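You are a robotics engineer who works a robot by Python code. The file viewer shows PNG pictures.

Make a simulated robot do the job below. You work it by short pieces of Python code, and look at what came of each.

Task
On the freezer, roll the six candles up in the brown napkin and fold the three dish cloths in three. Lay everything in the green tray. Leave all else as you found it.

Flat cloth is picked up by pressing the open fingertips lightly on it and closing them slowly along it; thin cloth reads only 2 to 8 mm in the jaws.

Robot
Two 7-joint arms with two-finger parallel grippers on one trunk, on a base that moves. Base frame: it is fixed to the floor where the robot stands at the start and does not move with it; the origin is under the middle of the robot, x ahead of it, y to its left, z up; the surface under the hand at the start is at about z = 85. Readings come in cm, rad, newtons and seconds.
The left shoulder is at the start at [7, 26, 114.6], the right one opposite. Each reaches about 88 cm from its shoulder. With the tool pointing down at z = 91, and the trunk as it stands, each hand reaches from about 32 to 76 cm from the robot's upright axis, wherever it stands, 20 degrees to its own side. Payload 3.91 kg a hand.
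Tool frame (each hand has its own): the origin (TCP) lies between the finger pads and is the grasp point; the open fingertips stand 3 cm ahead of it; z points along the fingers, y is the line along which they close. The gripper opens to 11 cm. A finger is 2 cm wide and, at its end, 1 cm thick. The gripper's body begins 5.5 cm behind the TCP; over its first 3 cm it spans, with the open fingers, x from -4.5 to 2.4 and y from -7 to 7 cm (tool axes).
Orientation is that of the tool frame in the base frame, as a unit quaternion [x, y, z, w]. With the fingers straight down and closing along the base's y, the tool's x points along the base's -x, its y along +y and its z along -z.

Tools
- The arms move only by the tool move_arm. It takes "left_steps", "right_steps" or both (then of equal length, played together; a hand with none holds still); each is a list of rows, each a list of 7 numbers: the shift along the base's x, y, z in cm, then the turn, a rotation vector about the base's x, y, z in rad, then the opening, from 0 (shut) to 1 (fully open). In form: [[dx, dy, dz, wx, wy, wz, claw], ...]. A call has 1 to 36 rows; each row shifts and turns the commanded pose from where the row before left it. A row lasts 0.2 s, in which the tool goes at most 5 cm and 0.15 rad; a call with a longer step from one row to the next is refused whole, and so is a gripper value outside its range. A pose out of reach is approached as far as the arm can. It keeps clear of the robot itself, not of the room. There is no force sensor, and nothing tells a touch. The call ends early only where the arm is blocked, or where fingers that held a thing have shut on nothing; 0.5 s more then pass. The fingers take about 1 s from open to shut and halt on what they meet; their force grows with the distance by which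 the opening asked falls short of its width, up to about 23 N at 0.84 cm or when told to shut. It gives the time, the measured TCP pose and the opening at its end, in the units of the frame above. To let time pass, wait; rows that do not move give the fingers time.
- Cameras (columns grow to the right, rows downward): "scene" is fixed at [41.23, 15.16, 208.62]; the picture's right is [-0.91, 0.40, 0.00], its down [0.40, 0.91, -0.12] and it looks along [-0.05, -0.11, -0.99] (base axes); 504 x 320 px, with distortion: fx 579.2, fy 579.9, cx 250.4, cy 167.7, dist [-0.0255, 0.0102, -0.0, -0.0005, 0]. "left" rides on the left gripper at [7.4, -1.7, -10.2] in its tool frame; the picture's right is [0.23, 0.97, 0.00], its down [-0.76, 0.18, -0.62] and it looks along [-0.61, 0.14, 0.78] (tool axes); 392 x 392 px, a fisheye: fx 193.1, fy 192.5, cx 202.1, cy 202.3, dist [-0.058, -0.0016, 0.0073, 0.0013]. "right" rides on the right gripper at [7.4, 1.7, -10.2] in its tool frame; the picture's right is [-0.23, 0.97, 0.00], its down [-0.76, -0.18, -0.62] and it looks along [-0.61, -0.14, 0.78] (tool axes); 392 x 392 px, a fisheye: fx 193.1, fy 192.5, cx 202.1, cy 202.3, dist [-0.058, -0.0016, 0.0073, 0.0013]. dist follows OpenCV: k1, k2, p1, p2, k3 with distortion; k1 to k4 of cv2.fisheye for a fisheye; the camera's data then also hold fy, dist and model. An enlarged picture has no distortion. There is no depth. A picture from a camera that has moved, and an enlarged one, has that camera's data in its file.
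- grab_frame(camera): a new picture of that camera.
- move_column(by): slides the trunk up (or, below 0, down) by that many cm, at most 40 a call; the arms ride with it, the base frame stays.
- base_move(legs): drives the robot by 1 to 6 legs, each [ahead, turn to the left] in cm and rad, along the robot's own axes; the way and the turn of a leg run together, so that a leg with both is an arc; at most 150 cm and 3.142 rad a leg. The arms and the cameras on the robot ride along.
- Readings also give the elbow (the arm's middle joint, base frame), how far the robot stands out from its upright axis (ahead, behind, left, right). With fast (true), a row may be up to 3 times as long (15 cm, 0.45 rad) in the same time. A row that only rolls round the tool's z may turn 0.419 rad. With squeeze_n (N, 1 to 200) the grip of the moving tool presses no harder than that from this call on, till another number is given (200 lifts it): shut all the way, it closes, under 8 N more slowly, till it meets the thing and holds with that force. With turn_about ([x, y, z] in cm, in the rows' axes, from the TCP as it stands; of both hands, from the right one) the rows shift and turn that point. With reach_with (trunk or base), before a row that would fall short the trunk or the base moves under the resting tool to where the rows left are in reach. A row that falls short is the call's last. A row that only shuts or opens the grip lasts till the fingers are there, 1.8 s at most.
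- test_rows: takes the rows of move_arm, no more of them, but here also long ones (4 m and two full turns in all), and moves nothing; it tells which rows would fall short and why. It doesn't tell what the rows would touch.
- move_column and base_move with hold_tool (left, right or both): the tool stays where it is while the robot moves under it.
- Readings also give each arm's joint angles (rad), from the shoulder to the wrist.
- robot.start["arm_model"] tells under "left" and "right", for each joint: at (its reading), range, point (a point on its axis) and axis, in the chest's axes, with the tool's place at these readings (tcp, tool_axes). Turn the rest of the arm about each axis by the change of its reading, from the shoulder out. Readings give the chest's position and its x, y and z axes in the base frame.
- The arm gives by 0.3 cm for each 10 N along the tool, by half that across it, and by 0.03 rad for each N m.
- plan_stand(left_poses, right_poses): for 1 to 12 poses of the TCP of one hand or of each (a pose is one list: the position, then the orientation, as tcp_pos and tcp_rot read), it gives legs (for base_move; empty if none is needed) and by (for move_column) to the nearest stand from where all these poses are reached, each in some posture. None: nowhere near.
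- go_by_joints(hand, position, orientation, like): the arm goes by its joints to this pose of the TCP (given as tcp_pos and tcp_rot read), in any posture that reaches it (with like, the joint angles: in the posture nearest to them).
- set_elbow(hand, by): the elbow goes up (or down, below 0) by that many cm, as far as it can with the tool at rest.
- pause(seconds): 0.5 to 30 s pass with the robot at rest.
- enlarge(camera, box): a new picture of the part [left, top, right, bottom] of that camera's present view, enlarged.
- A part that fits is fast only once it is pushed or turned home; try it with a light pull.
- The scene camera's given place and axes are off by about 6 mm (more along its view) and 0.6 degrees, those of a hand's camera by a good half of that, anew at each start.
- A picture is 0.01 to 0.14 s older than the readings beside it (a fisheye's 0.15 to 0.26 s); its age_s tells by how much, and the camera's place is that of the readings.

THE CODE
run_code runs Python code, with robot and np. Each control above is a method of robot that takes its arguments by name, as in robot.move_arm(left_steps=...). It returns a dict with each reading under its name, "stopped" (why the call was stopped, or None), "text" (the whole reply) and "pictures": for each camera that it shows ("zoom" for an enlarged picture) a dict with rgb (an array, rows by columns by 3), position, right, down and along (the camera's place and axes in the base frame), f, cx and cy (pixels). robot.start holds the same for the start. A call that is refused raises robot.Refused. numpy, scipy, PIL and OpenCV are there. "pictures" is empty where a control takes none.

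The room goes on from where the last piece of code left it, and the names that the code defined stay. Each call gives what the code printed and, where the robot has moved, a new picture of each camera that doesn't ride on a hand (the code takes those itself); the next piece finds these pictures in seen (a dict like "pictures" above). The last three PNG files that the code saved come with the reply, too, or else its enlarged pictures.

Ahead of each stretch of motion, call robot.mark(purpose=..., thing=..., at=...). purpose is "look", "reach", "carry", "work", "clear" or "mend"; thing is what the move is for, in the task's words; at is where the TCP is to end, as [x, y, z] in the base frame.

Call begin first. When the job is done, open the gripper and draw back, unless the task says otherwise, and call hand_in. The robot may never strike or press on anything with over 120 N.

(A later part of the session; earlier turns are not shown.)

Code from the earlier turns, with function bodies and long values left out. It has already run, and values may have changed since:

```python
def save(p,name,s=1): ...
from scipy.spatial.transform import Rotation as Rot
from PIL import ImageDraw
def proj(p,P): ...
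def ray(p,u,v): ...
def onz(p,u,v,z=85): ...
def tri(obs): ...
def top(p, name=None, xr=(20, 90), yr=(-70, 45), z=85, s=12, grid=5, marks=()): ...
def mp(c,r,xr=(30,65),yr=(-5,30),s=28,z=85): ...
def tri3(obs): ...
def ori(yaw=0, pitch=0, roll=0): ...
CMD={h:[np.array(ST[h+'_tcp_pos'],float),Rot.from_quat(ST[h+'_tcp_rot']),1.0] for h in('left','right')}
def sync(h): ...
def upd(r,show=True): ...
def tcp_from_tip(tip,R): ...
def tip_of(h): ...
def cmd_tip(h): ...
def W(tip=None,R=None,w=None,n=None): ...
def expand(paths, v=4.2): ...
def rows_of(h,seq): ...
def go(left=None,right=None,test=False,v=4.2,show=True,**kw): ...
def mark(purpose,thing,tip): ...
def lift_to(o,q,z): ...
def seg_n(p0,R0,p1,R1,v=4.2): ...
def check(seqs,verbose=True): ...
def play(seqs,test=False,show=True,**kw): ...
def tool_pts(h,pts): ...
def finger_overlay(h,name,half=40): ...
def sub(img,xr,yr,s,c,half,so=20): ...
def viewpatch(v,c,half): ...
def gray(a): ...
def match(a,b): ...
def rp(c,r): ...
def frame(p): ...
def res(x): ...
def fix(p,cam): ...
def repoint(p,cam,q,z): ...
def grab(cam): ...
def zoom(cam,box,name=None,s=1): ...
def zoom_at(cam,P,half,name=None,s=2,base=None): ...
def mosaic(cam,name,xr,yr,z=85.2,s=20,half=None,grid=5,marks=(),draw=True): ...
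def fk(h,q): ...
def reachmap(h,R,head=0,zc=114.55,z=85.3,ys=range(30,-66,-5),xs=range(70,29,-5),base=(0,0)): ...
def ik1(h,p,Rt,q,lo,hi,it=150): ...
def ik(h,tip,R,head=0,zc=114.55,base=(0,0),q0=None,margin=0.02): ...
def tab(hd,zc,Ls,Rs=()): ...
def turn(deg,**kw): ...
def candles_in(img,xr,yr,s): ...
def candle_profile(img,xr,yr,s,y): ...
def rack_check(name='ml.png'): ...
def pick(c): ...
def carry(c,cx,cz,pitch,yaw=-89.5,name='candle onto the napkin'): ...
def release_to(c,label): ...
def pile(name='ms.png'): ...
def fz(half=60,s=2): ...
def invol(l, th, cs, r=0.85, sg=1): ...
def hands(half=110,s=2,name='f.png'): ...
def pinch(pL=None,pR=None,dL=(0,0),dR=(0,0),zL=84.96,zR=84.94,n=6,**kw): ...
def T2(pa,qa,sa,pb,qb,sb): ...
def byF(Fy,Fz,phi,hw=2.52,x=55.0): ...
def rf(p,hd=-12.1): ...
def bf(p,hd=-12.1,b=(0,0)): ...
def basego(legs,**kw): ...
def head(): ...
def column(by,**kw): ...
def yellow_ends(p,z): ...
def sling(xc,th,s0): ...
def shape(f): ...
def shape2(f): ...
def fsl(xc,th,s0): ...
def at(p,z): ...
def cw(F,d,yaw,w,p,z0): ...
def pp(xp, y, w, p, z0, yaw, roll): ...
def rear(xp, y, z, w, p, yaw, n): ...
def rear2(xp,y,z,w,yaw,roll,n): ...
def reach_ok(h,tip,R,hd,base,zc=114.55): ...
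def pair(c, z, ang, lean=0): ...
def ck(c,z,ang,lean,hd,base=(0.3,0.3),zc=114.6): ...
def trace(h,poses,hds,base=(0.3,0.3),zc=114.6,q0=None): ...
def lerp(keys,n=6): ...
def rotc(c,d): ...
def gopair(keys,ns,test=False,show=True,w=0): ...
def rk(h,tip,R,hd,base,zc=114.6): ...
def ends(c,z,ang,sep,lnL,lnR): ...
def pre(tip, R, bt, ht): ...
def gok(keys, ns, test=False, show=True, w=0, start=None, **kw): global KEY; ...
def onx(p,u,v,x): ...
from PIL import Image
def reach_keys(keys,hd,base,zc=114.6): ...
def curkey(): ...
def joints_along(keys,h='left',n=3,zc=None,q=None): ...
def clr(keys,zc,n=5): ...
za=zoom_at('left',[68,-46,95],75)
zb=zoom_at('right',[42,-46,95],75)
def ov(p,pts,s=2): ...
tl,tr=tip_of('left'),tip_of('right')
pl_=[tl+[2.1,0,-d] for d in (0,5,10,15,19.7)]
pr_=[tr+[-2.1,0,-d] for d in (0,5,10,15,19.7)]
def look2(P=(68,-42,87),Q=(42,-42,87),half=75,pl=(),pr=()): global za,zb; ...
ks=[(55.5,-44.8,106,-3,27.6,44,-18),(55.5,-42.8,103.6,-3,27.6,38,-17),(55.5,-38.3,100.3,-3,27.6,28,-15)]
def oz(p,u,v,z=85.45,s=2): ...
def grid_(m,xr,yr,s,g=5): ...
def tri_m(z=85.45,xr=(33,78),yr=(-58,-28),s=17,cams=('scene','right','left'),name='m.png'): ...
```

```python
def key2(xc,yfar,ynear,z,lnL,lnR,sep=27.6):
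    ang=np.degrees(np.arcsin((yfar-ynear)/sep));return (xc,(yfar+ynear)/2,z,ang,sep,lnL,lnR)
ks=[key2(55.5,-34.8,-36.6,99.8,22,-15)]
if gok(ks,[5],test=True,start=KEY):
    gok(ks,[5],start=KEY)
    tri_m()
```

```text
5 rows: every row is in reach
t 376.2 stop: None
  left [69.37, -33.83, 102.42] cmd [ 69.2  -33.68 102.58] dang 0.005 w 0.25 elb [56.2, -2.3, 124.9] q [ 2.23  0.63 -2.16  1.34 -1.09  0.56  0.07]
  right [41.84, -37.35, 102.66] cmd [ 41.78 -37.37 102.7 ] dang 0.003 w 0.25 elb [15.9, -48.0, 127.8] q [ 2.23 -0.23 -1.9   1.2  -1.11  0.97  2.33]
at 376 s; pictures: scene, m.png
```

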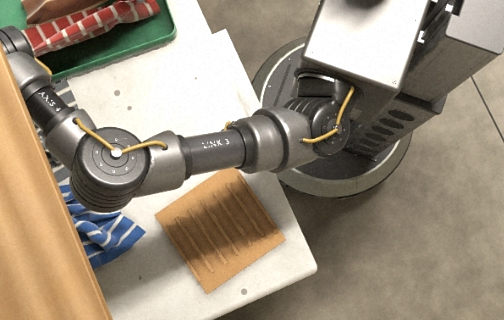

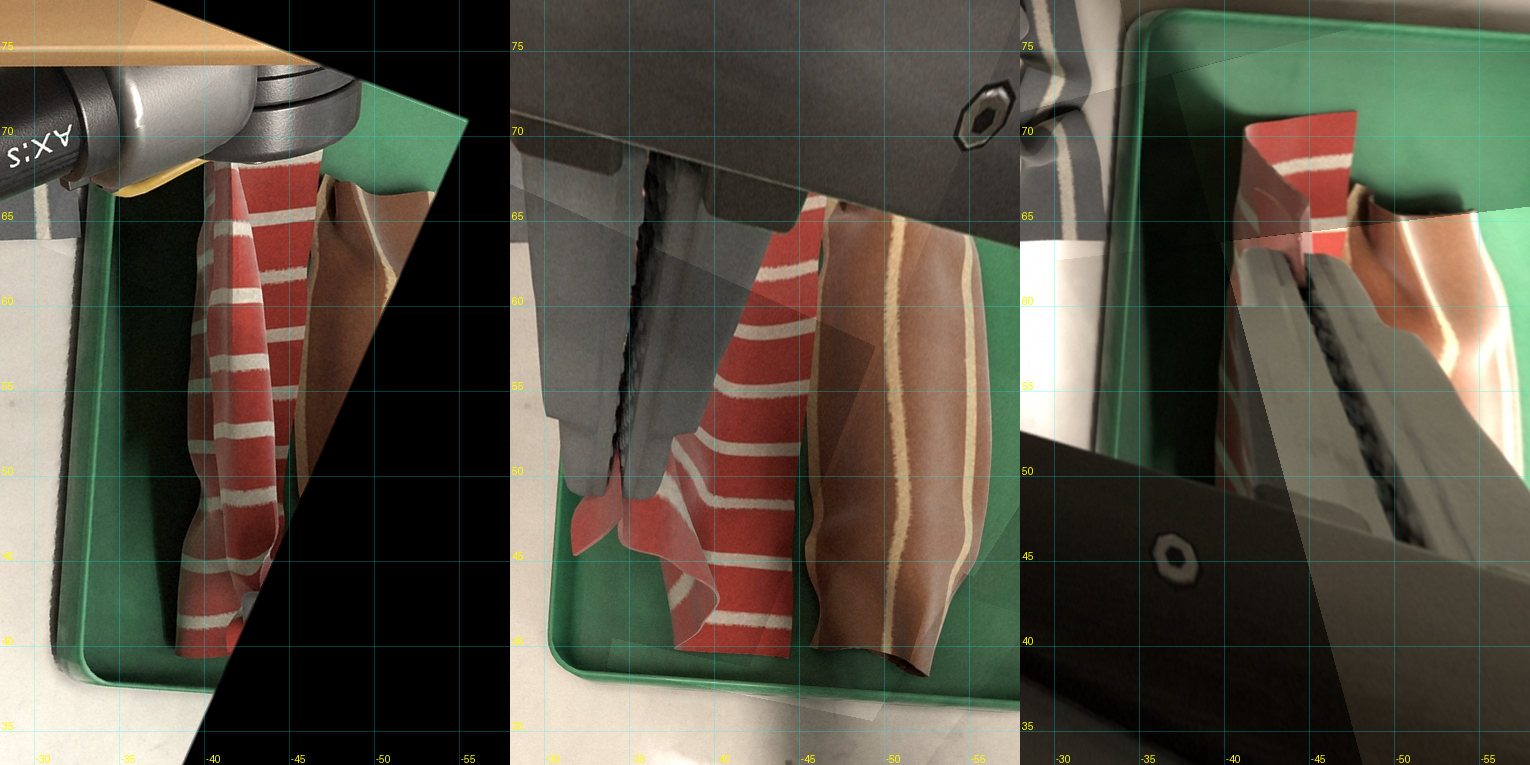

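```python
ks=[key2(55.5,-36.6,-35.2,97.7,20,-12)]
if gok(ks,[3],test=True,start=KEY):
    gok(ks,[3],start=KEY)
    tri_m()
```

```text
3 rows: every row is in reach
t 377.6 stop: None
  left [69.51, -35.71, 100.39] cmd [ 69.33 -35.58 100.52] dang 0.005 w 0.25 elb [56.1, -5.6, 124.2] q [ 2.18  0.56 -2.2   1.25 -1.06  0.63 -0.06]
  right [41.75, -35.71, 100.62] cmd [ 41.69 -35.82 100.63] dang 0.003 w 0.25 elb [16.5, -48.3, 126.8] q [ 2.19 -0.23 -1.83  1.28 -1.14  0.83  2.5 ]
at 378 s; pictures: scene, m.png
```

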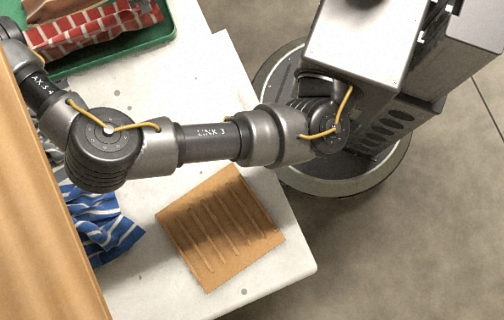

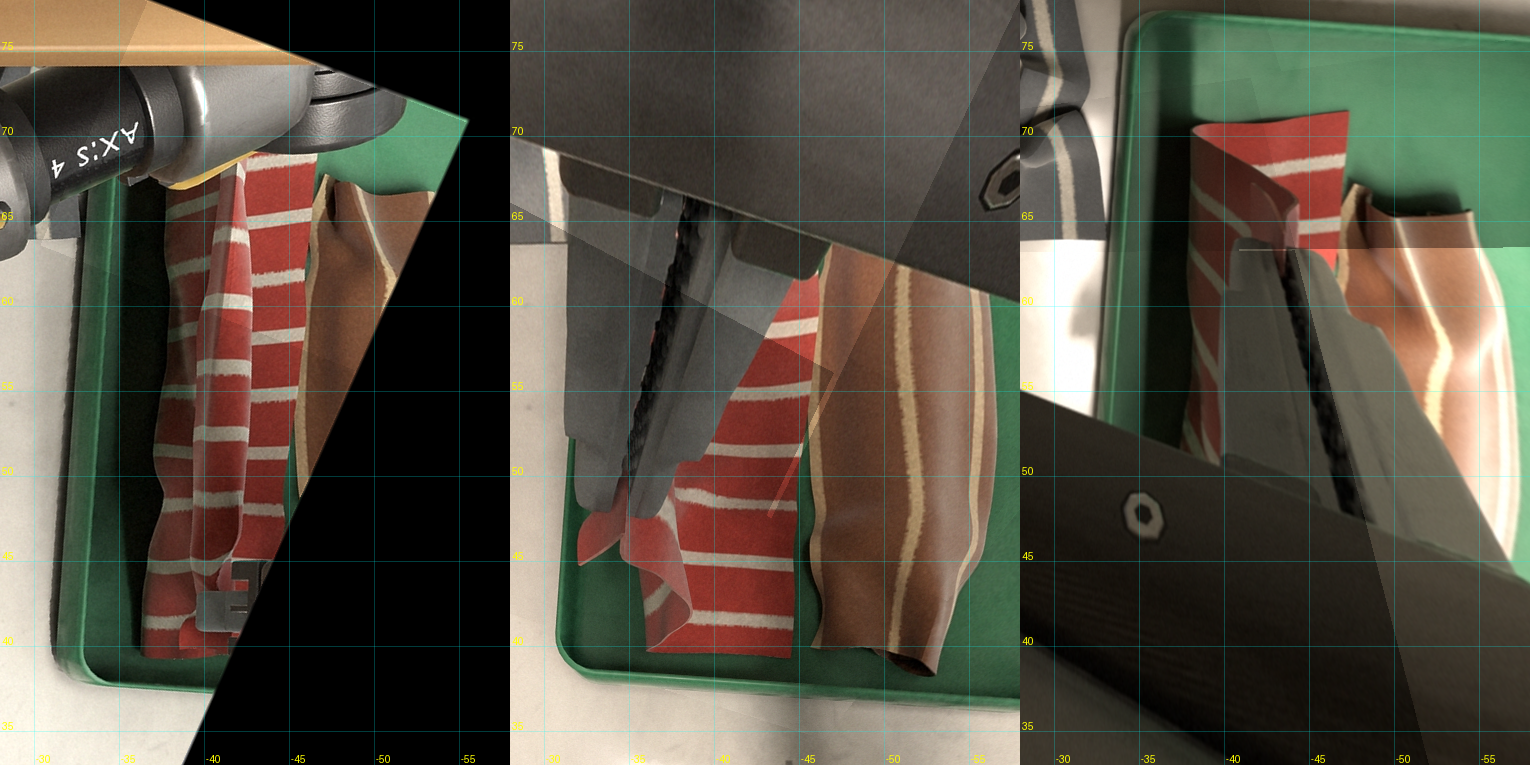

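```python
ks=[key2(55.5,-37.6,-35.9,96.3,19,-11),key2(55.5,-41.2,-39.3,92.9,16,-7)]
mark('work','red dish cloth',(55.5,-45,88.7))
if gok(ks,[2,4],test=True,start=KEY):
    gok(ks,[2,4],start=KEY)
    tri_m()
```

```text
6 rows: every row is in reach
t 379.4 stop: None
  left [69.46, -40.57, 95.64] cmd [ 69.32 -40.38  95.78] dang 0.003 w 0.25 elb [55.3, -12.6, 121.2] q [ 2.04  0.39 -2.21  1.04 -1.08  0.65 -0.11]
  right [41.71, -39.68, 95.83] cmd [ 41.71 -39.66  95.88] dang 0.006 w 0.25 elb [17.0, -49.6, 124.9] q [ 2.13 -0.22 -1.93  1.31 -1.12  0.74  2.49]
at 380 s; pictures: scene, m.png
```

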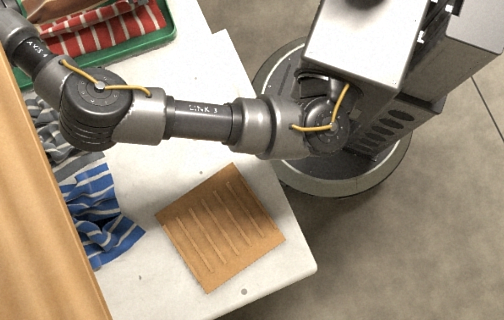

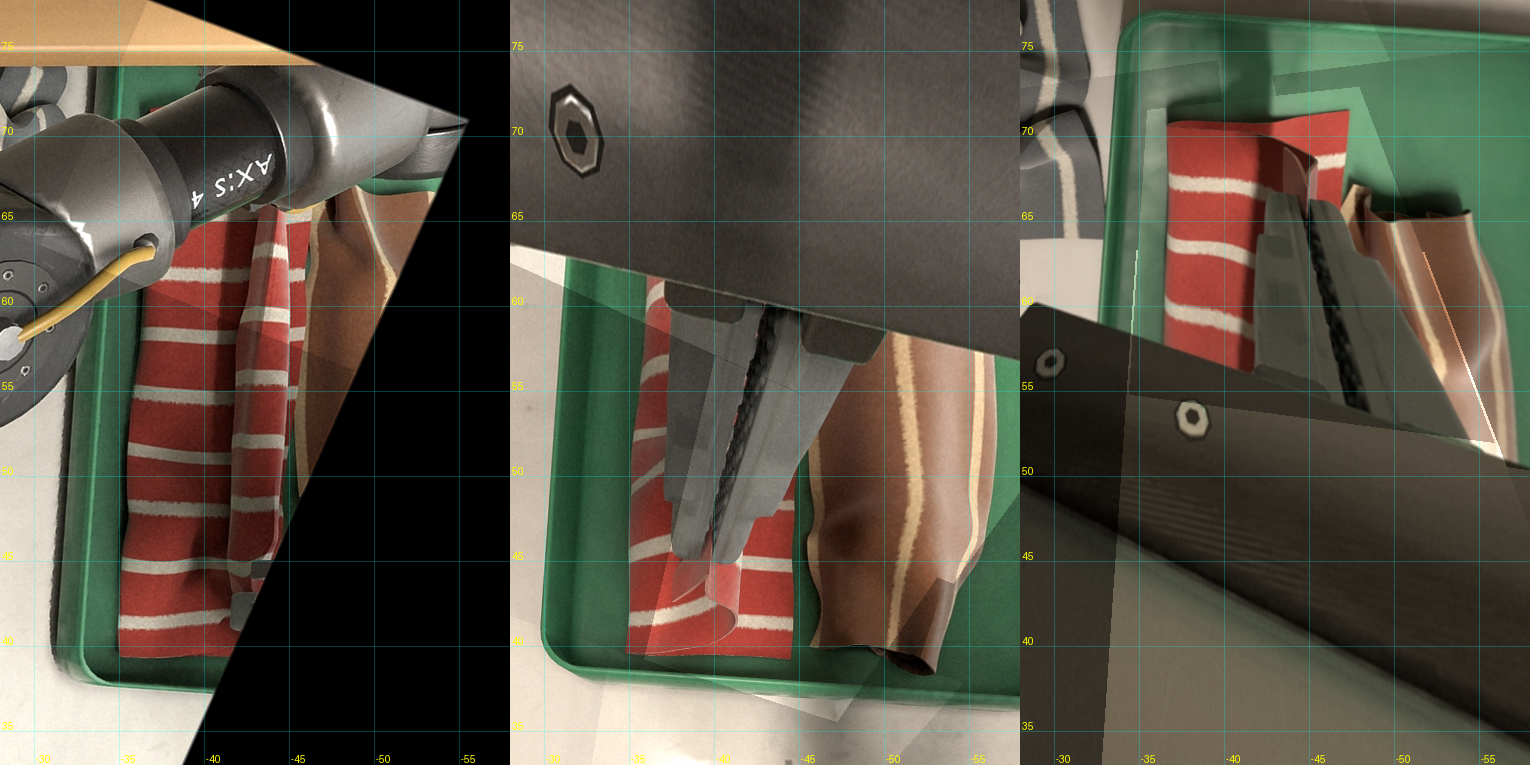

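```python
ks=[key2(55.5,-46.6,-43.9,91.4,14,-5)]
if gok(ks,[5],test=True,start=KEY):
    gok(ks,[5],start=KEY)
    tri_m()
```

```text
5 rows: every row is in reach
t 381.3 stop: None
  left [69.53, -45.97, 94.21] cmd [ 69.3  -45.88  94.31] dang 0.005 w 0.25 elb [51.5, -20.9, 118.3] q [ 1.95  0.16 -2.38  0.69 -1.04  0.88 -0.18]
  right [41.83, -44.13, 94.37] cmd [ 41.74 -44.16  94.39] dang 0.005 w 0.25 elb [16.8, -51.1, 124.1] q [ 2.11 -0.19 -2.    1.28 -1.13  0.71  2.42]
at 382 s; pictures: scene, m.png
```

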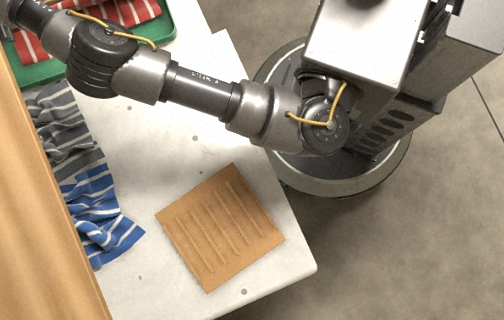

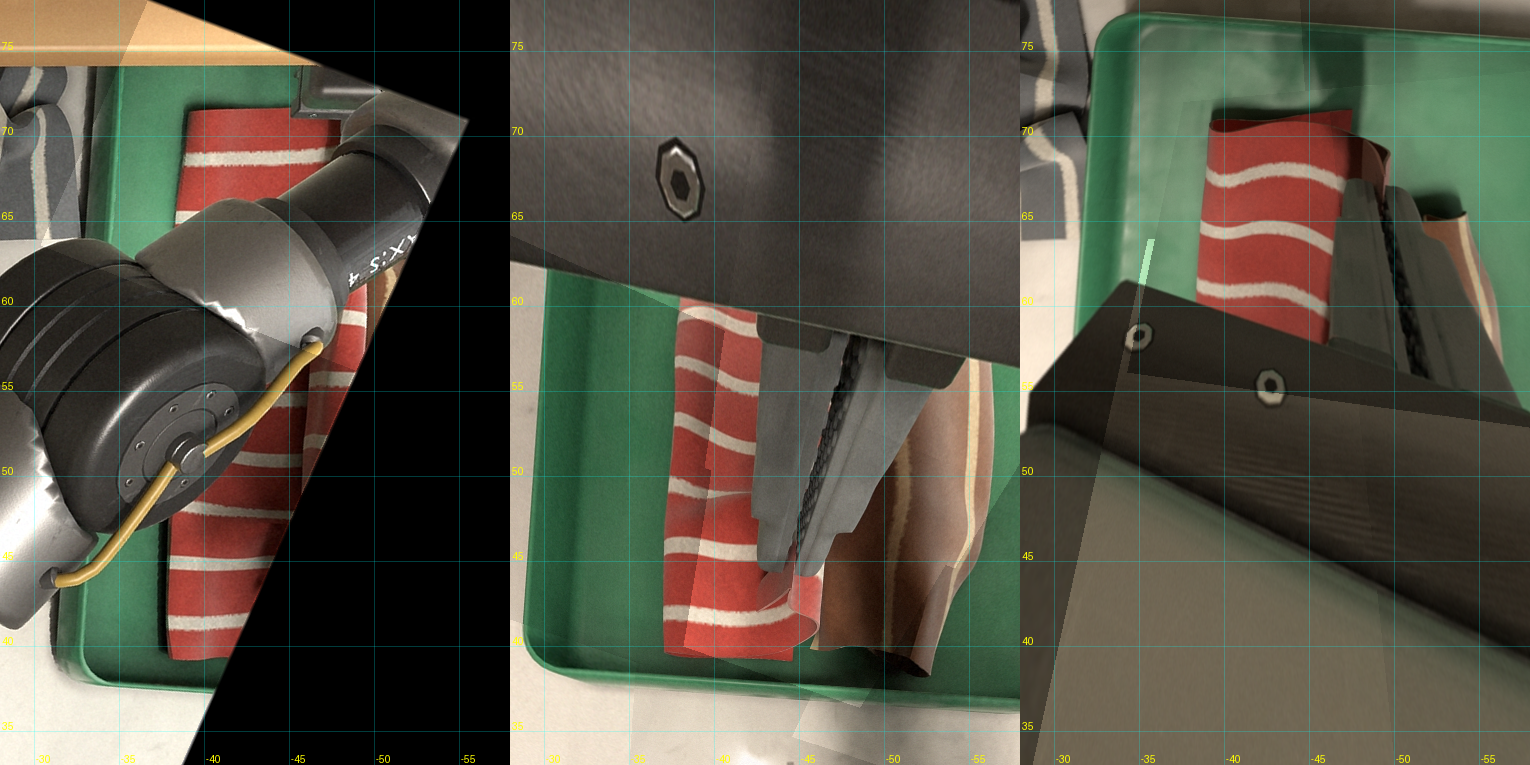

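```python
look2((70,-43,87),(41,-42,87),55)
print(za['position'],zb['position'],tip_of('left'),tip_of('right'))
```

```text
[ 77.34744789 -42.09633804 104.27477672] [ 34.21755809 -42.91332961 104.31285932] [ 69.46554816 -46.70035408  91.30097458] [ 41.84839324 -43.86684947  91.38162026]
at 382 s; pictures: f.png
```

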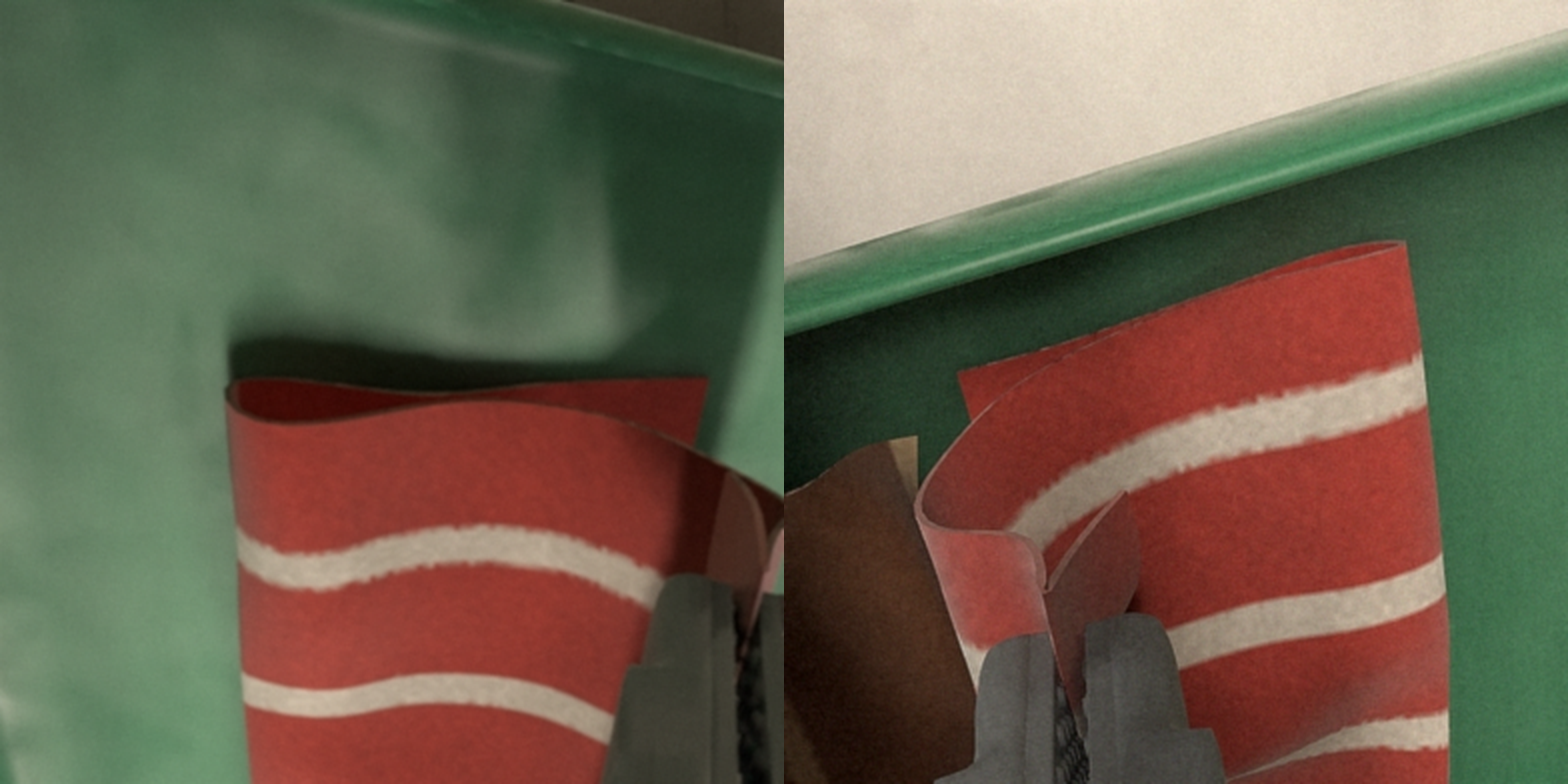

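```python
ks=[key2(55.5,-46.0,-43.7,88.9,12,-3),key2(55.5,-44.0,-42.0,86.5,0,0)]
print(gok(ks+[key2(55.5,-44.0,-42.0,85.5,0,0)],[3,4,1],test=True,start=KEY))
def posek(k,pL=0,pR=0):
    (tl,Rl),(tr,Rr)=ends(k[:2],*k[2:]);a=np.radians(k[3]);n=np.array([-np.sin(a),np.cos(a),0])
    return (tl,Rot.from_rotvec(np.radians(pL)*n)*Rl),(tr,Rot.from_rotvec(np.radians(pR)*n)*Rr)
for p in (0,-4,-8):
    P=[posek(np.array(k),p*f) for k,f in zip(ks+[key2(55.5,-44.0,-42.0,85.5,0,0)],(.5,1,1))]
    print(p,go([W(*a[0],0,n) for a,n in zip(P,(3,4,1))],[W(*a[1],0,n) for a,n in zip(P,(3,4,1))],test=True))
```

```text
8 rows: left hand would fall short: row 6, 7 (row 6: joint 3 at its end (1 is at the shoulder); short by 0.5 cm and 0.035 rad; another posture of the arm reaches the last pose; with reach_with the robot looks for a place from which the rows are in reach)
False
8 rows: left hand would fall short: row 6, 7 (row 6: joint 3 at its end (1 is at the shoulder); short by 0.5 cm and 0.035 rad; another posture of the arm reaches the last pose; with reach_with the robot looks for a place from which the rows are in reach)
0 False
8 rows: every row is in reach
-4 True
8 rows: every row is in reach
-8 True
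at 382 s; pictures: scene
```

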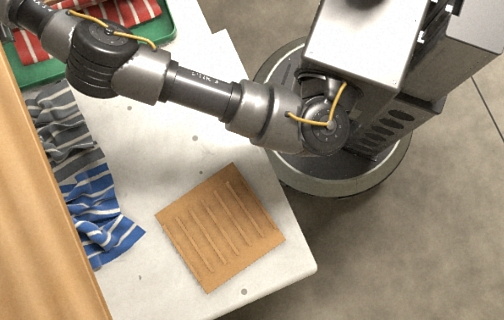

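```python
def gop(keys,ns,pLs,ws=None,test=False,**kw):
    P=[posek(np.array(k),p) for k,p in zip(keys,pLs)];ws=ws or [0]*len(keys)
    r=go([W(*a[0],w,n) for a,n,w in zip(P,ns,ws)],[W(*a[1],w,n) for a,n,w in zip(P,ns,ws)],test=test,**kw)
    if not test:
        global KEY;KEY=np.array(keys[-1])
    return r
mark('work','red dish cloth',(55.5,-43,85.6))
gop([key2(55.5,-46.0,-43.6,88.9,12,-3),key2(55.5,-44.0,-42.0,86.7,0,0)],[3,4],[-3,-6])
look2((70,-43,86),(41,-42,86),65)
tri_m()
```

```text
t 383.3 stop: None
  left [69.11, -44.09, 89.58] cmd [ 68.95 -43.98  89.68] dang 0.006 w 0.25 elb [49.2, -24.7, 115.5] q [ 1.87  0.04 -2.49  0.63 -1.2   0.8  -0.23]
  right [41.75, -42.03, 89.73] cmd [ 41.74 -42.    89.7 ] dang 0.004 w 0.25 elb [18.6, -49.5, 122.3] q [ 2.06 -0.26 -2.02  1.35 -1.1   0.59  2.5 ]
at 383 s; pictures: scene, f.png, m.png
```

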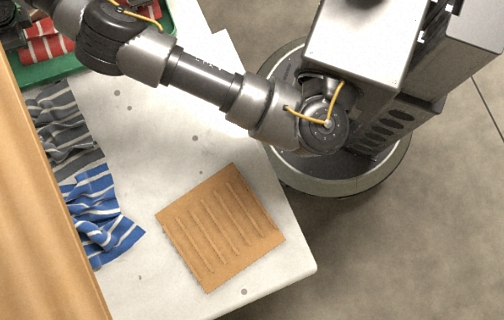

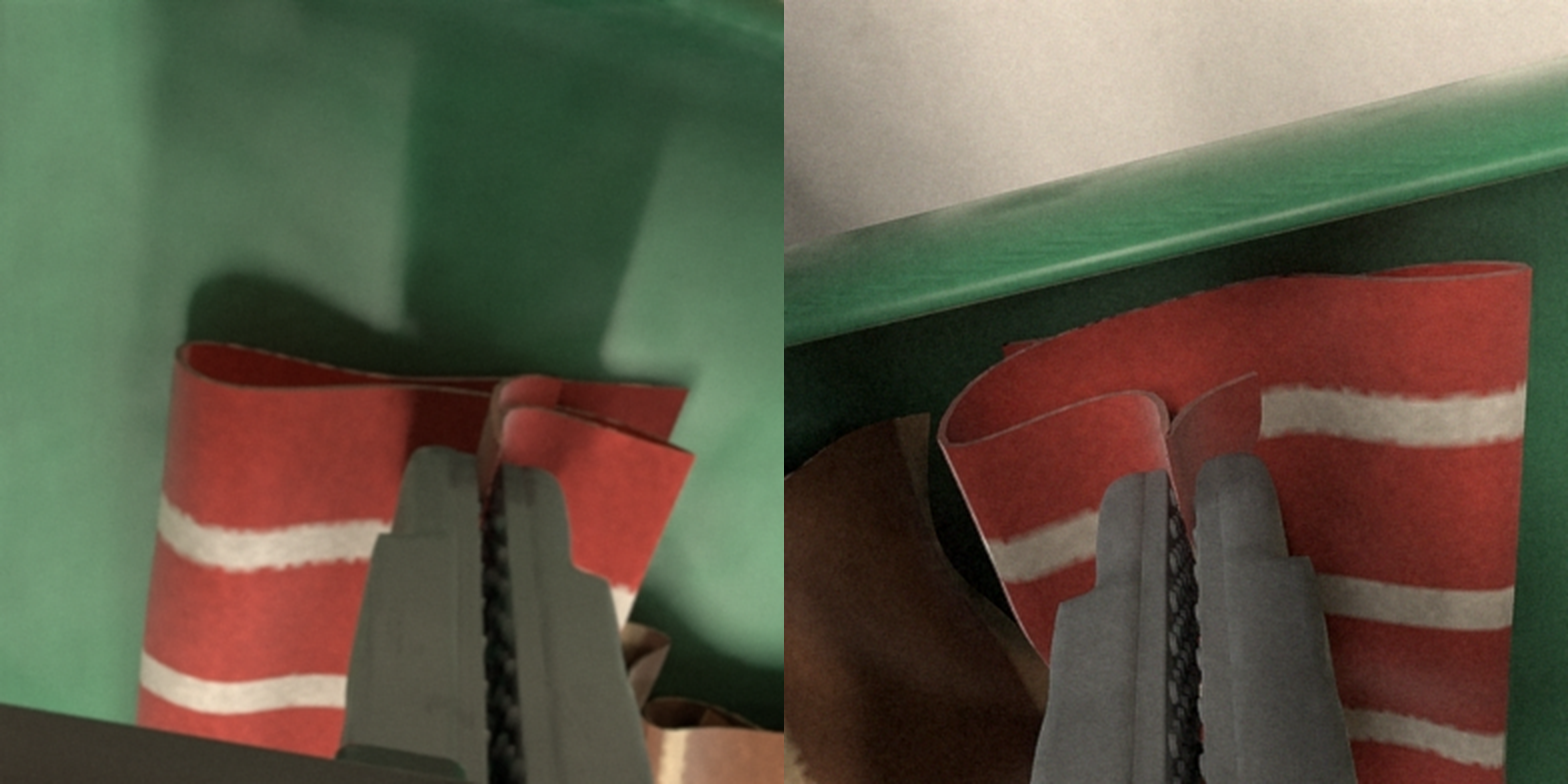

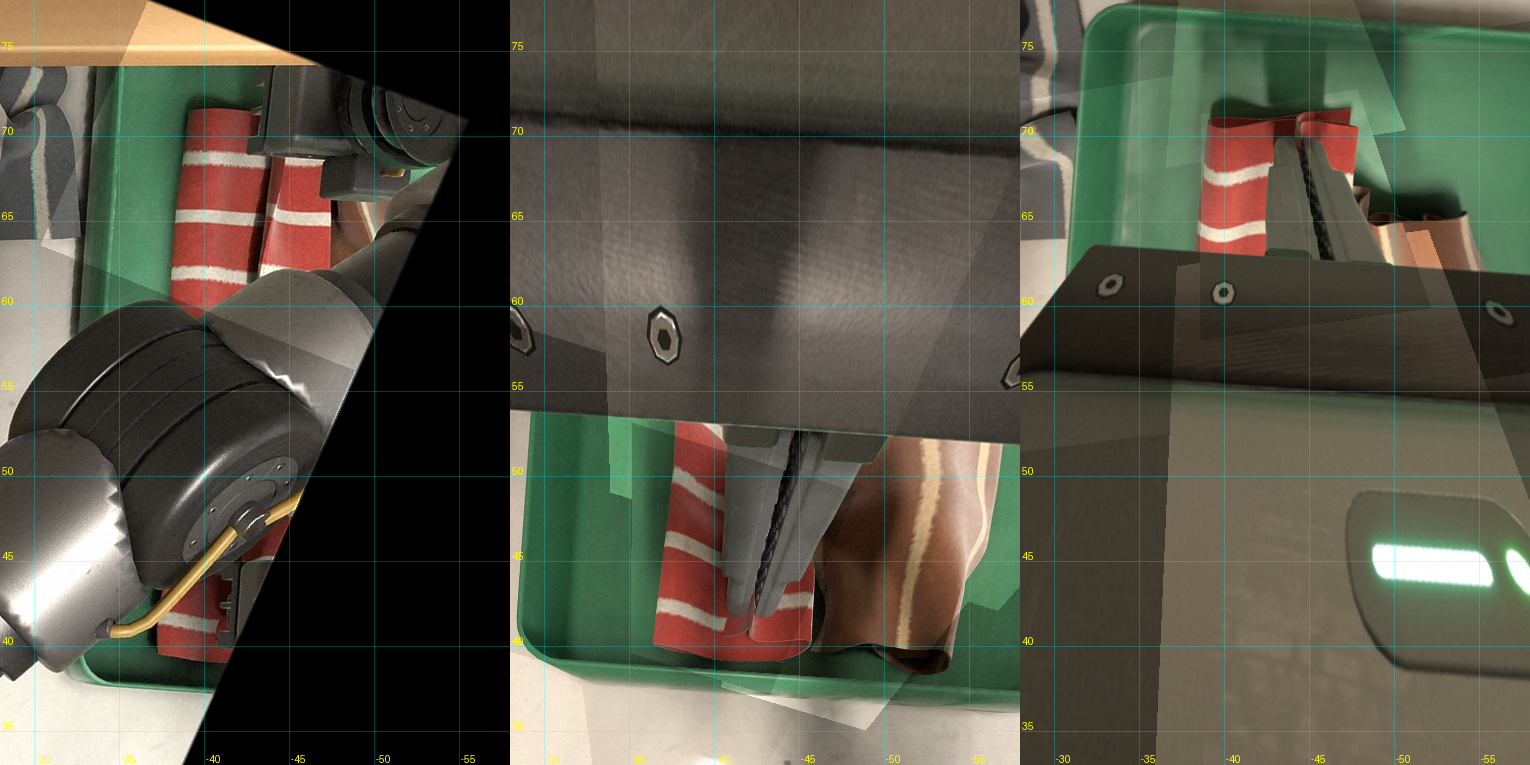

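```python
za=zoom_at('left',[70.5,-44.3,86.5],33);zs=zoom_at('scene',[66,-43,86.5],42)
A=ov(za,[]);B=ov(zs,[]);H=A.shape[0];B=np.asarray(Image.fromarray(B).resize((int(B.shape[1]*H/B.shape[0]),H)))
save(np.hstack([A,B]),'f.png')
```

```text
at 383 s; pictures: none, as the robot has not moved
```

View /workdir/runs/start0/f.png

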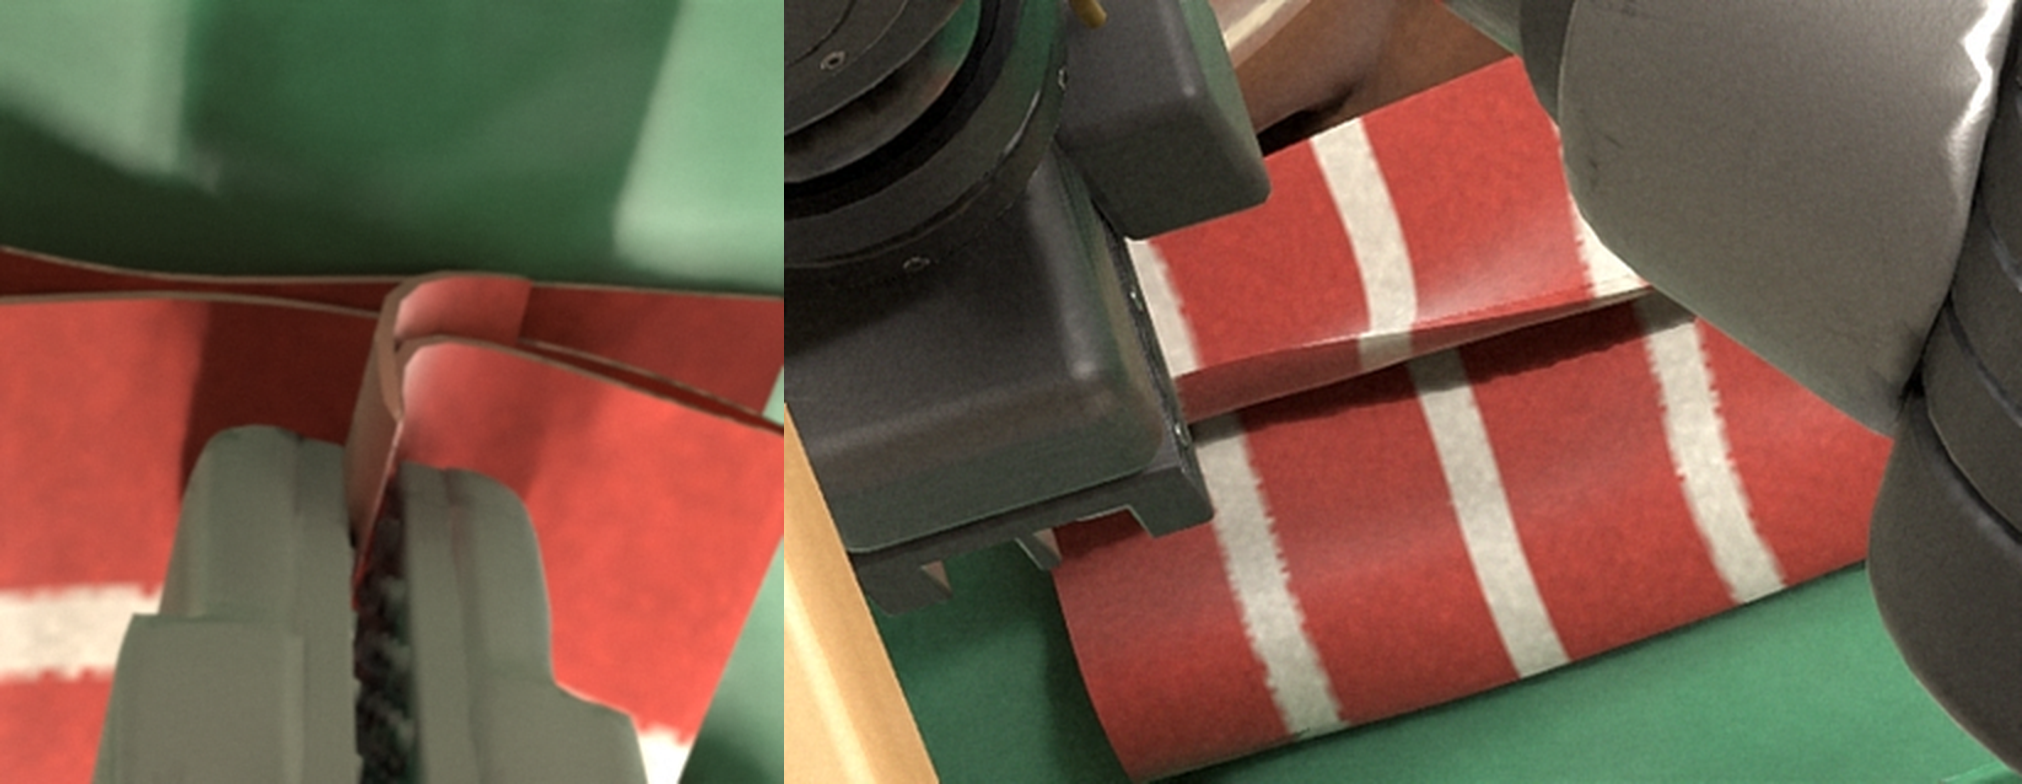

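```python
def P2(tl,tr,lnL=0,lnR=0,pL=0,pR=0,ang=None):
    tl=np.array(tl,float);tr=np.array(tr,float);d=tl-tr
    a=np.degrees(np.arctan2(d[1],d[0])) if ang is None else ang
    (_,Rl),(_,Rr)=posek((0,0,0,a,1,lnL,lnR),pL,pR);return (tl,Rl),(tr,Rr)
def go2(Ps,ns,ws=None,**kw):
    ws=ws or [0]*len(Ps)
    return go([W(*a[0],w,n) for a,n,w in zip(Ps,ns,ws)],[W(*a[1],w,n) for a,n,w in zip(Ps,ns,ws)],**kw)
mark('mend','red dish cloth',(69.25,-44.1,86.2))
go2([P2((69.25,-42.7,88.5),(41.73,-41.3,87.7),pL=-6,ang=-4),P2((69.25,-42.7,88.0),(41.73,-41.3,87.4),pL=-6,ang=-4),P2((69.25,-44.3,86.3),(41.73,-42.1,86.3),pL=-6,ang=-4)],[2,1,3])
look2((70,-43,86),(41,-42,86),55)
```

```text
t 385.1 stop: None
  left [69.05, -44.45, 89.24] cmd [ 68.94 -44.28  89.28] dang 0.005 w 0.25 elb [48.9, -25.2, 114.9] q [ 1.86  0.02 -2.52  0.6  -1.19  0.83 -0.23]
  right [41.76, -42.11, 89.4] cmd [ 41.73 -42.1   89.3 ] dang 0.004 w 0.25 elb [18.7, -49.7, 121.9] q [ 2.05 -0.25 -2.02  1.35 -1.1   0.58  2.5 ]
at 385 s; pictures: scene, f.png
```

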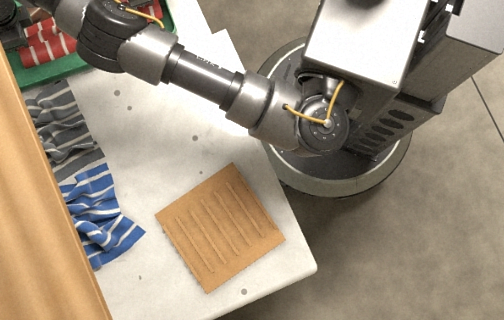

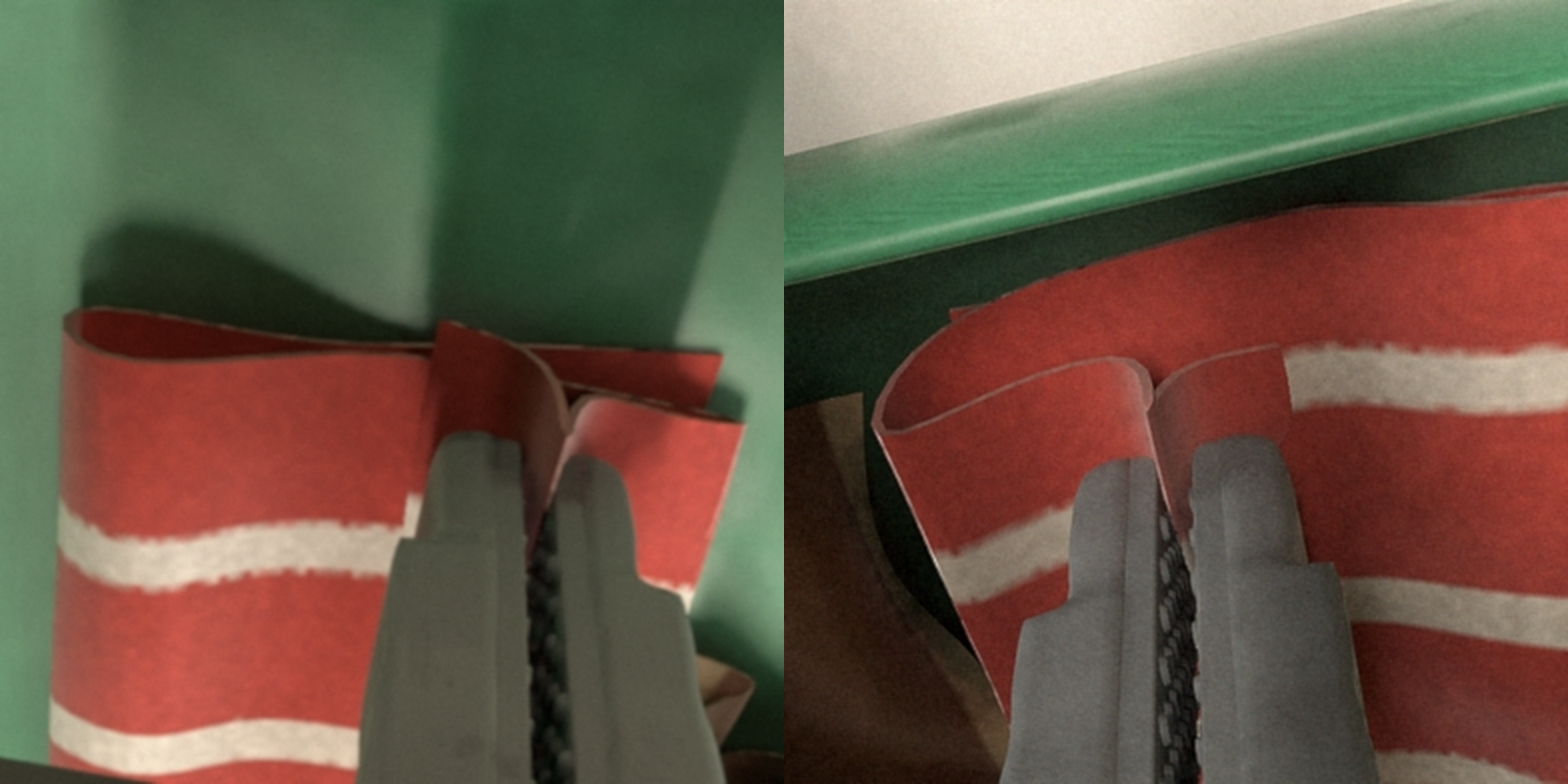

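```python
def release(tl,tr,zl,zr,ang,pL,w=3.8,sh=None):
    a=np.radians(ang);n=np.array([-np.sin(a),np.cos(a),0]);sh=w/2 if sh is None else sh
    A=np.array([tl[0],tl[1],zl]);B=np.array([tr[0],tr[1],zr])
    go2([P2(A,B,pL=pL,ang=ang)],[2]);print(tip_of('left'),tip_of('right'))
    go2([P2(A+n*sh,B+n*sh,pL=pL,ang=ang),P2(A+n*sh,B+n*sh,pL=pL,ang=ang)],[7,1],[w,w]);print(tip_of('left'),tip_of('right'))
mark('work','red dish cloth',(69.25,-42.3,85.6))
release((69.25,-44.2),(41.73,-42.1),85.62,85.46,-4,-6)
look2((70,-43,86),(41,-42,86),65)
```

```text
t 385.9 stop: None
  left [69.01, -44.29, 88.83] cmd [ 68.94 -44.18  88.6 ] dang 0.009 w 0.25 elb [49.2, -24.9, 114.9] q [ 1.86  0.03 -2.48  0.61 -1.19  0.79 -0.22]
  right [41.77, -42.14, 88.8] cmd [ 41.73 -42.1   88.46] dang 0.008 w 0.29 elb [18.8, -49.9, 121.5] q [ 2.04 -0.25 -2.02  1.35 -1.1   0.56  2.5 ]
[ 69.32049145 -44.3299337   85.84637798] [ 41.79399248 -42.14086459  85.80009607]
t 387.6 stop: None
  left [69.2, -42.46, 88.83] cmd [ 69.07 -42.28  88.6 ] dang 0.007 w 3.74 elb [51.1, -22.4, 116.3] q [ 1.89  0.12 -2.38  0.75 -1.22  0.67 -0.21]
  right [41.83, -40.36, 88.69] cmd [ 41.86 -40.2   88.46] dang 0.010 w 3.78 elb [19.3, -48.7, 121.4] q [ 2.04 -0.29 -2.    1.35 -1.11  0.55  2.53]
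[ 69.51068629 -42.49394455  85.84632411] [ 41.84110678 -40.38443491  85.69012007]
at 388 s; pictures: scene, f.png
```

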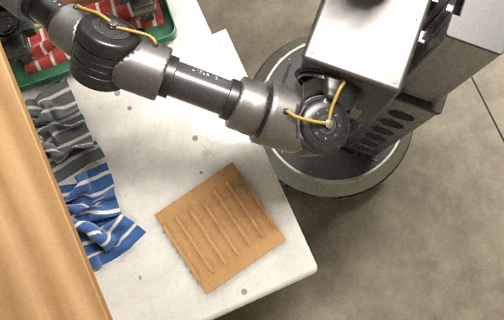

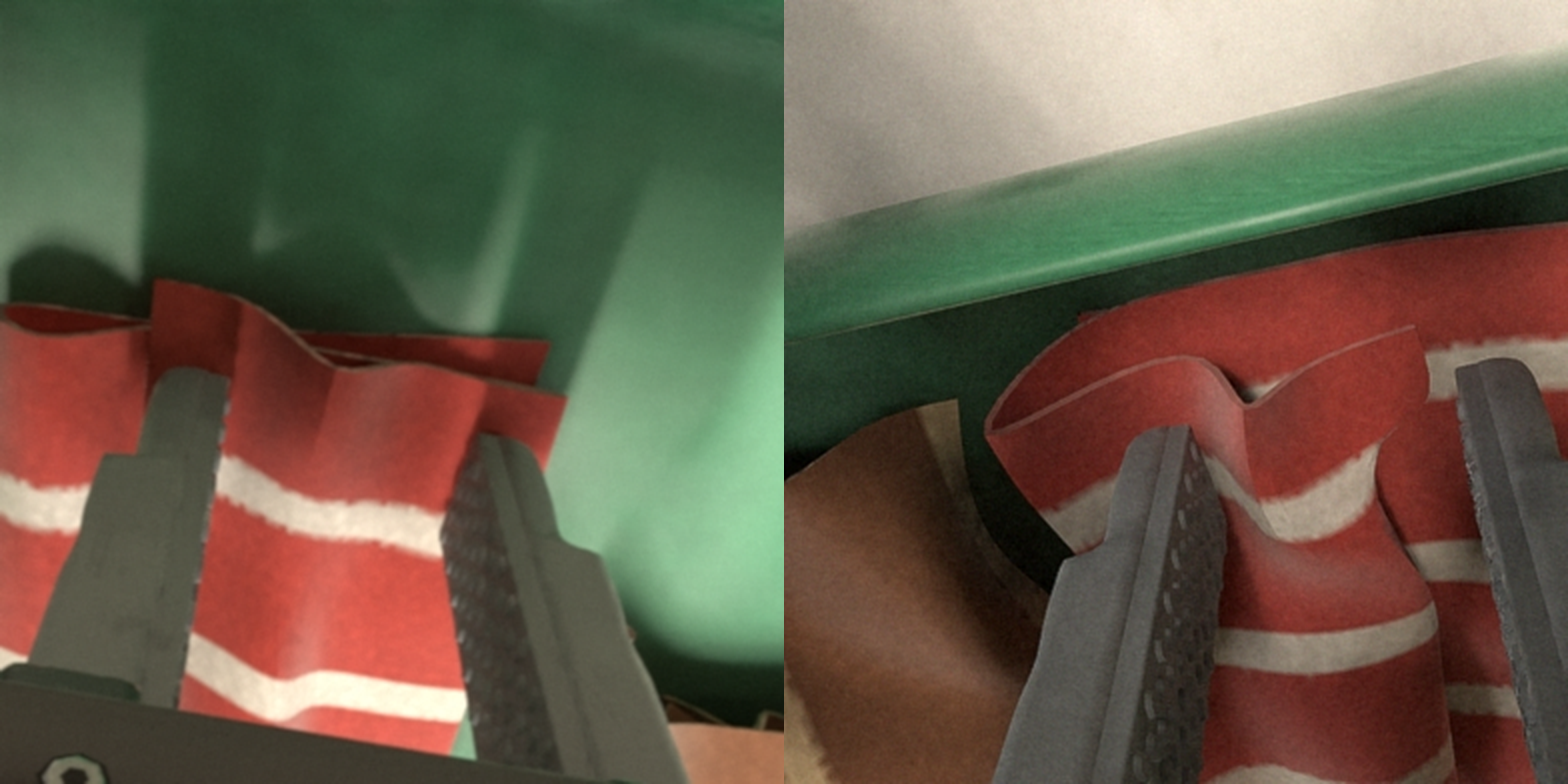

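```python
xr=(36,52);yr=(-50,-33);s=40
m1=grid_(mosaic('right',None,xr,yr,z=85.8,s=s,half=35,draw=False),xr,yr,s,1)
m2=grid_(mosaic('scene',None,xr,yr,z=85.8,s=s,half=42,draw=False),xr,yr,s,1)
save(np.hstack([m1,m2]),'m.png');print(grab('right')['position'])
```

```text
[ 34.23304517 -38.30574925  98.5004105 ]
at 388 s; pictures: m.png
```

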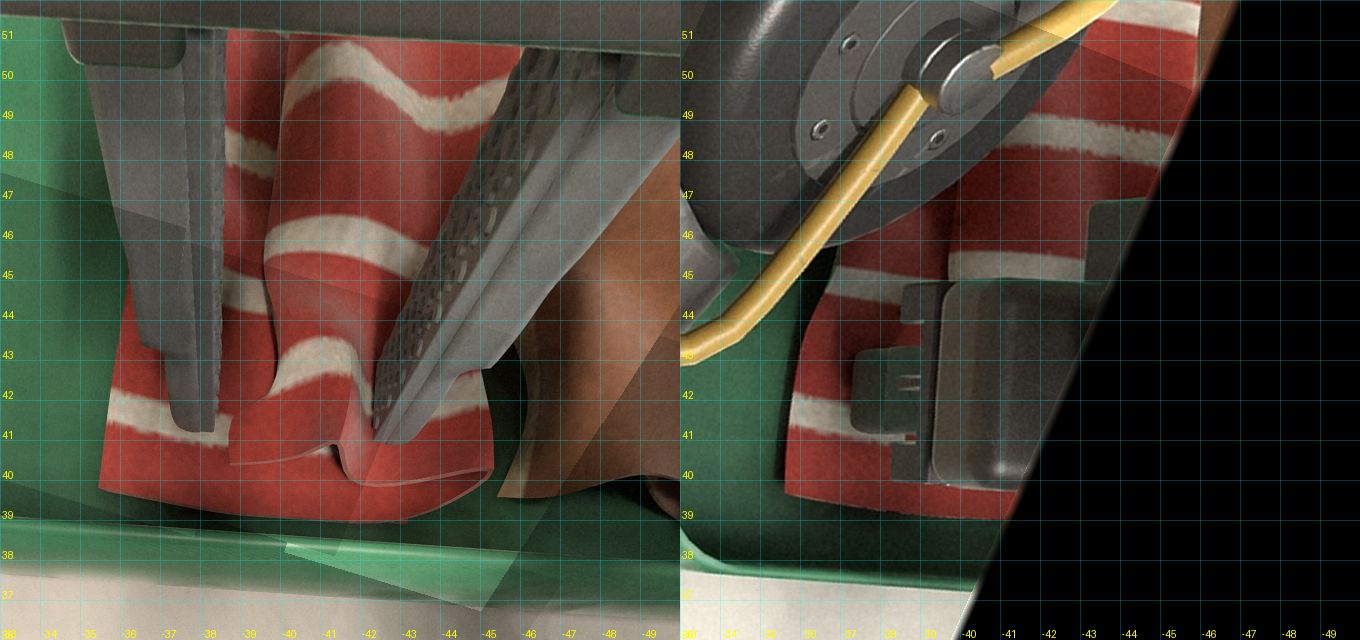

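```python
tl=cmd_tip('left');tr=cmd_tip('right');n=np.array([0.07,1,0])
go2([P2(tl+n*.4+[0,0,.1],tr+[0,0,.1],pL=-6,ang=-4)],[2],show=False) if False else None
Rl=CMD['left'][1];Rr=CMD['right'][1]
go([W(tl+n*.4+[0,0,.08],Rl,4.6,2),W(None,None,None,1),W(tl+n*.4+[0,0,3],Rl,4.6,2)],[W(tr+[0,0,.1],Rr,3.8,2),W(None,None,None,1),W(tr+[0,0,3],Rr,3.8,2)])
look2((66,-42,86),(45,-42,86),75)
tri_m(z=85.8)
```

```text
t 389.8 stop: None
  left [69.26, -41.86, 91.49] cmd [ 69.1  -41.88  91.6 ] dang 0.005 w 4.57 elb [50.9, -21.8, 118.1] q [ 1.94  0.13 -2.38  0.77 -1.25  0.69 -0.24]
  right [41.92, -40.2, 91.42] cmd [ 41.86 -40.2   91.46] dang 0.003 w 3.78 elb [18.7, -48.3, 123.0] q [ 2.09 -0.28 -1.97  1.33 -1.14  0.6   2.51]
at 390 s; pictures: scene, f.png, m.png
```

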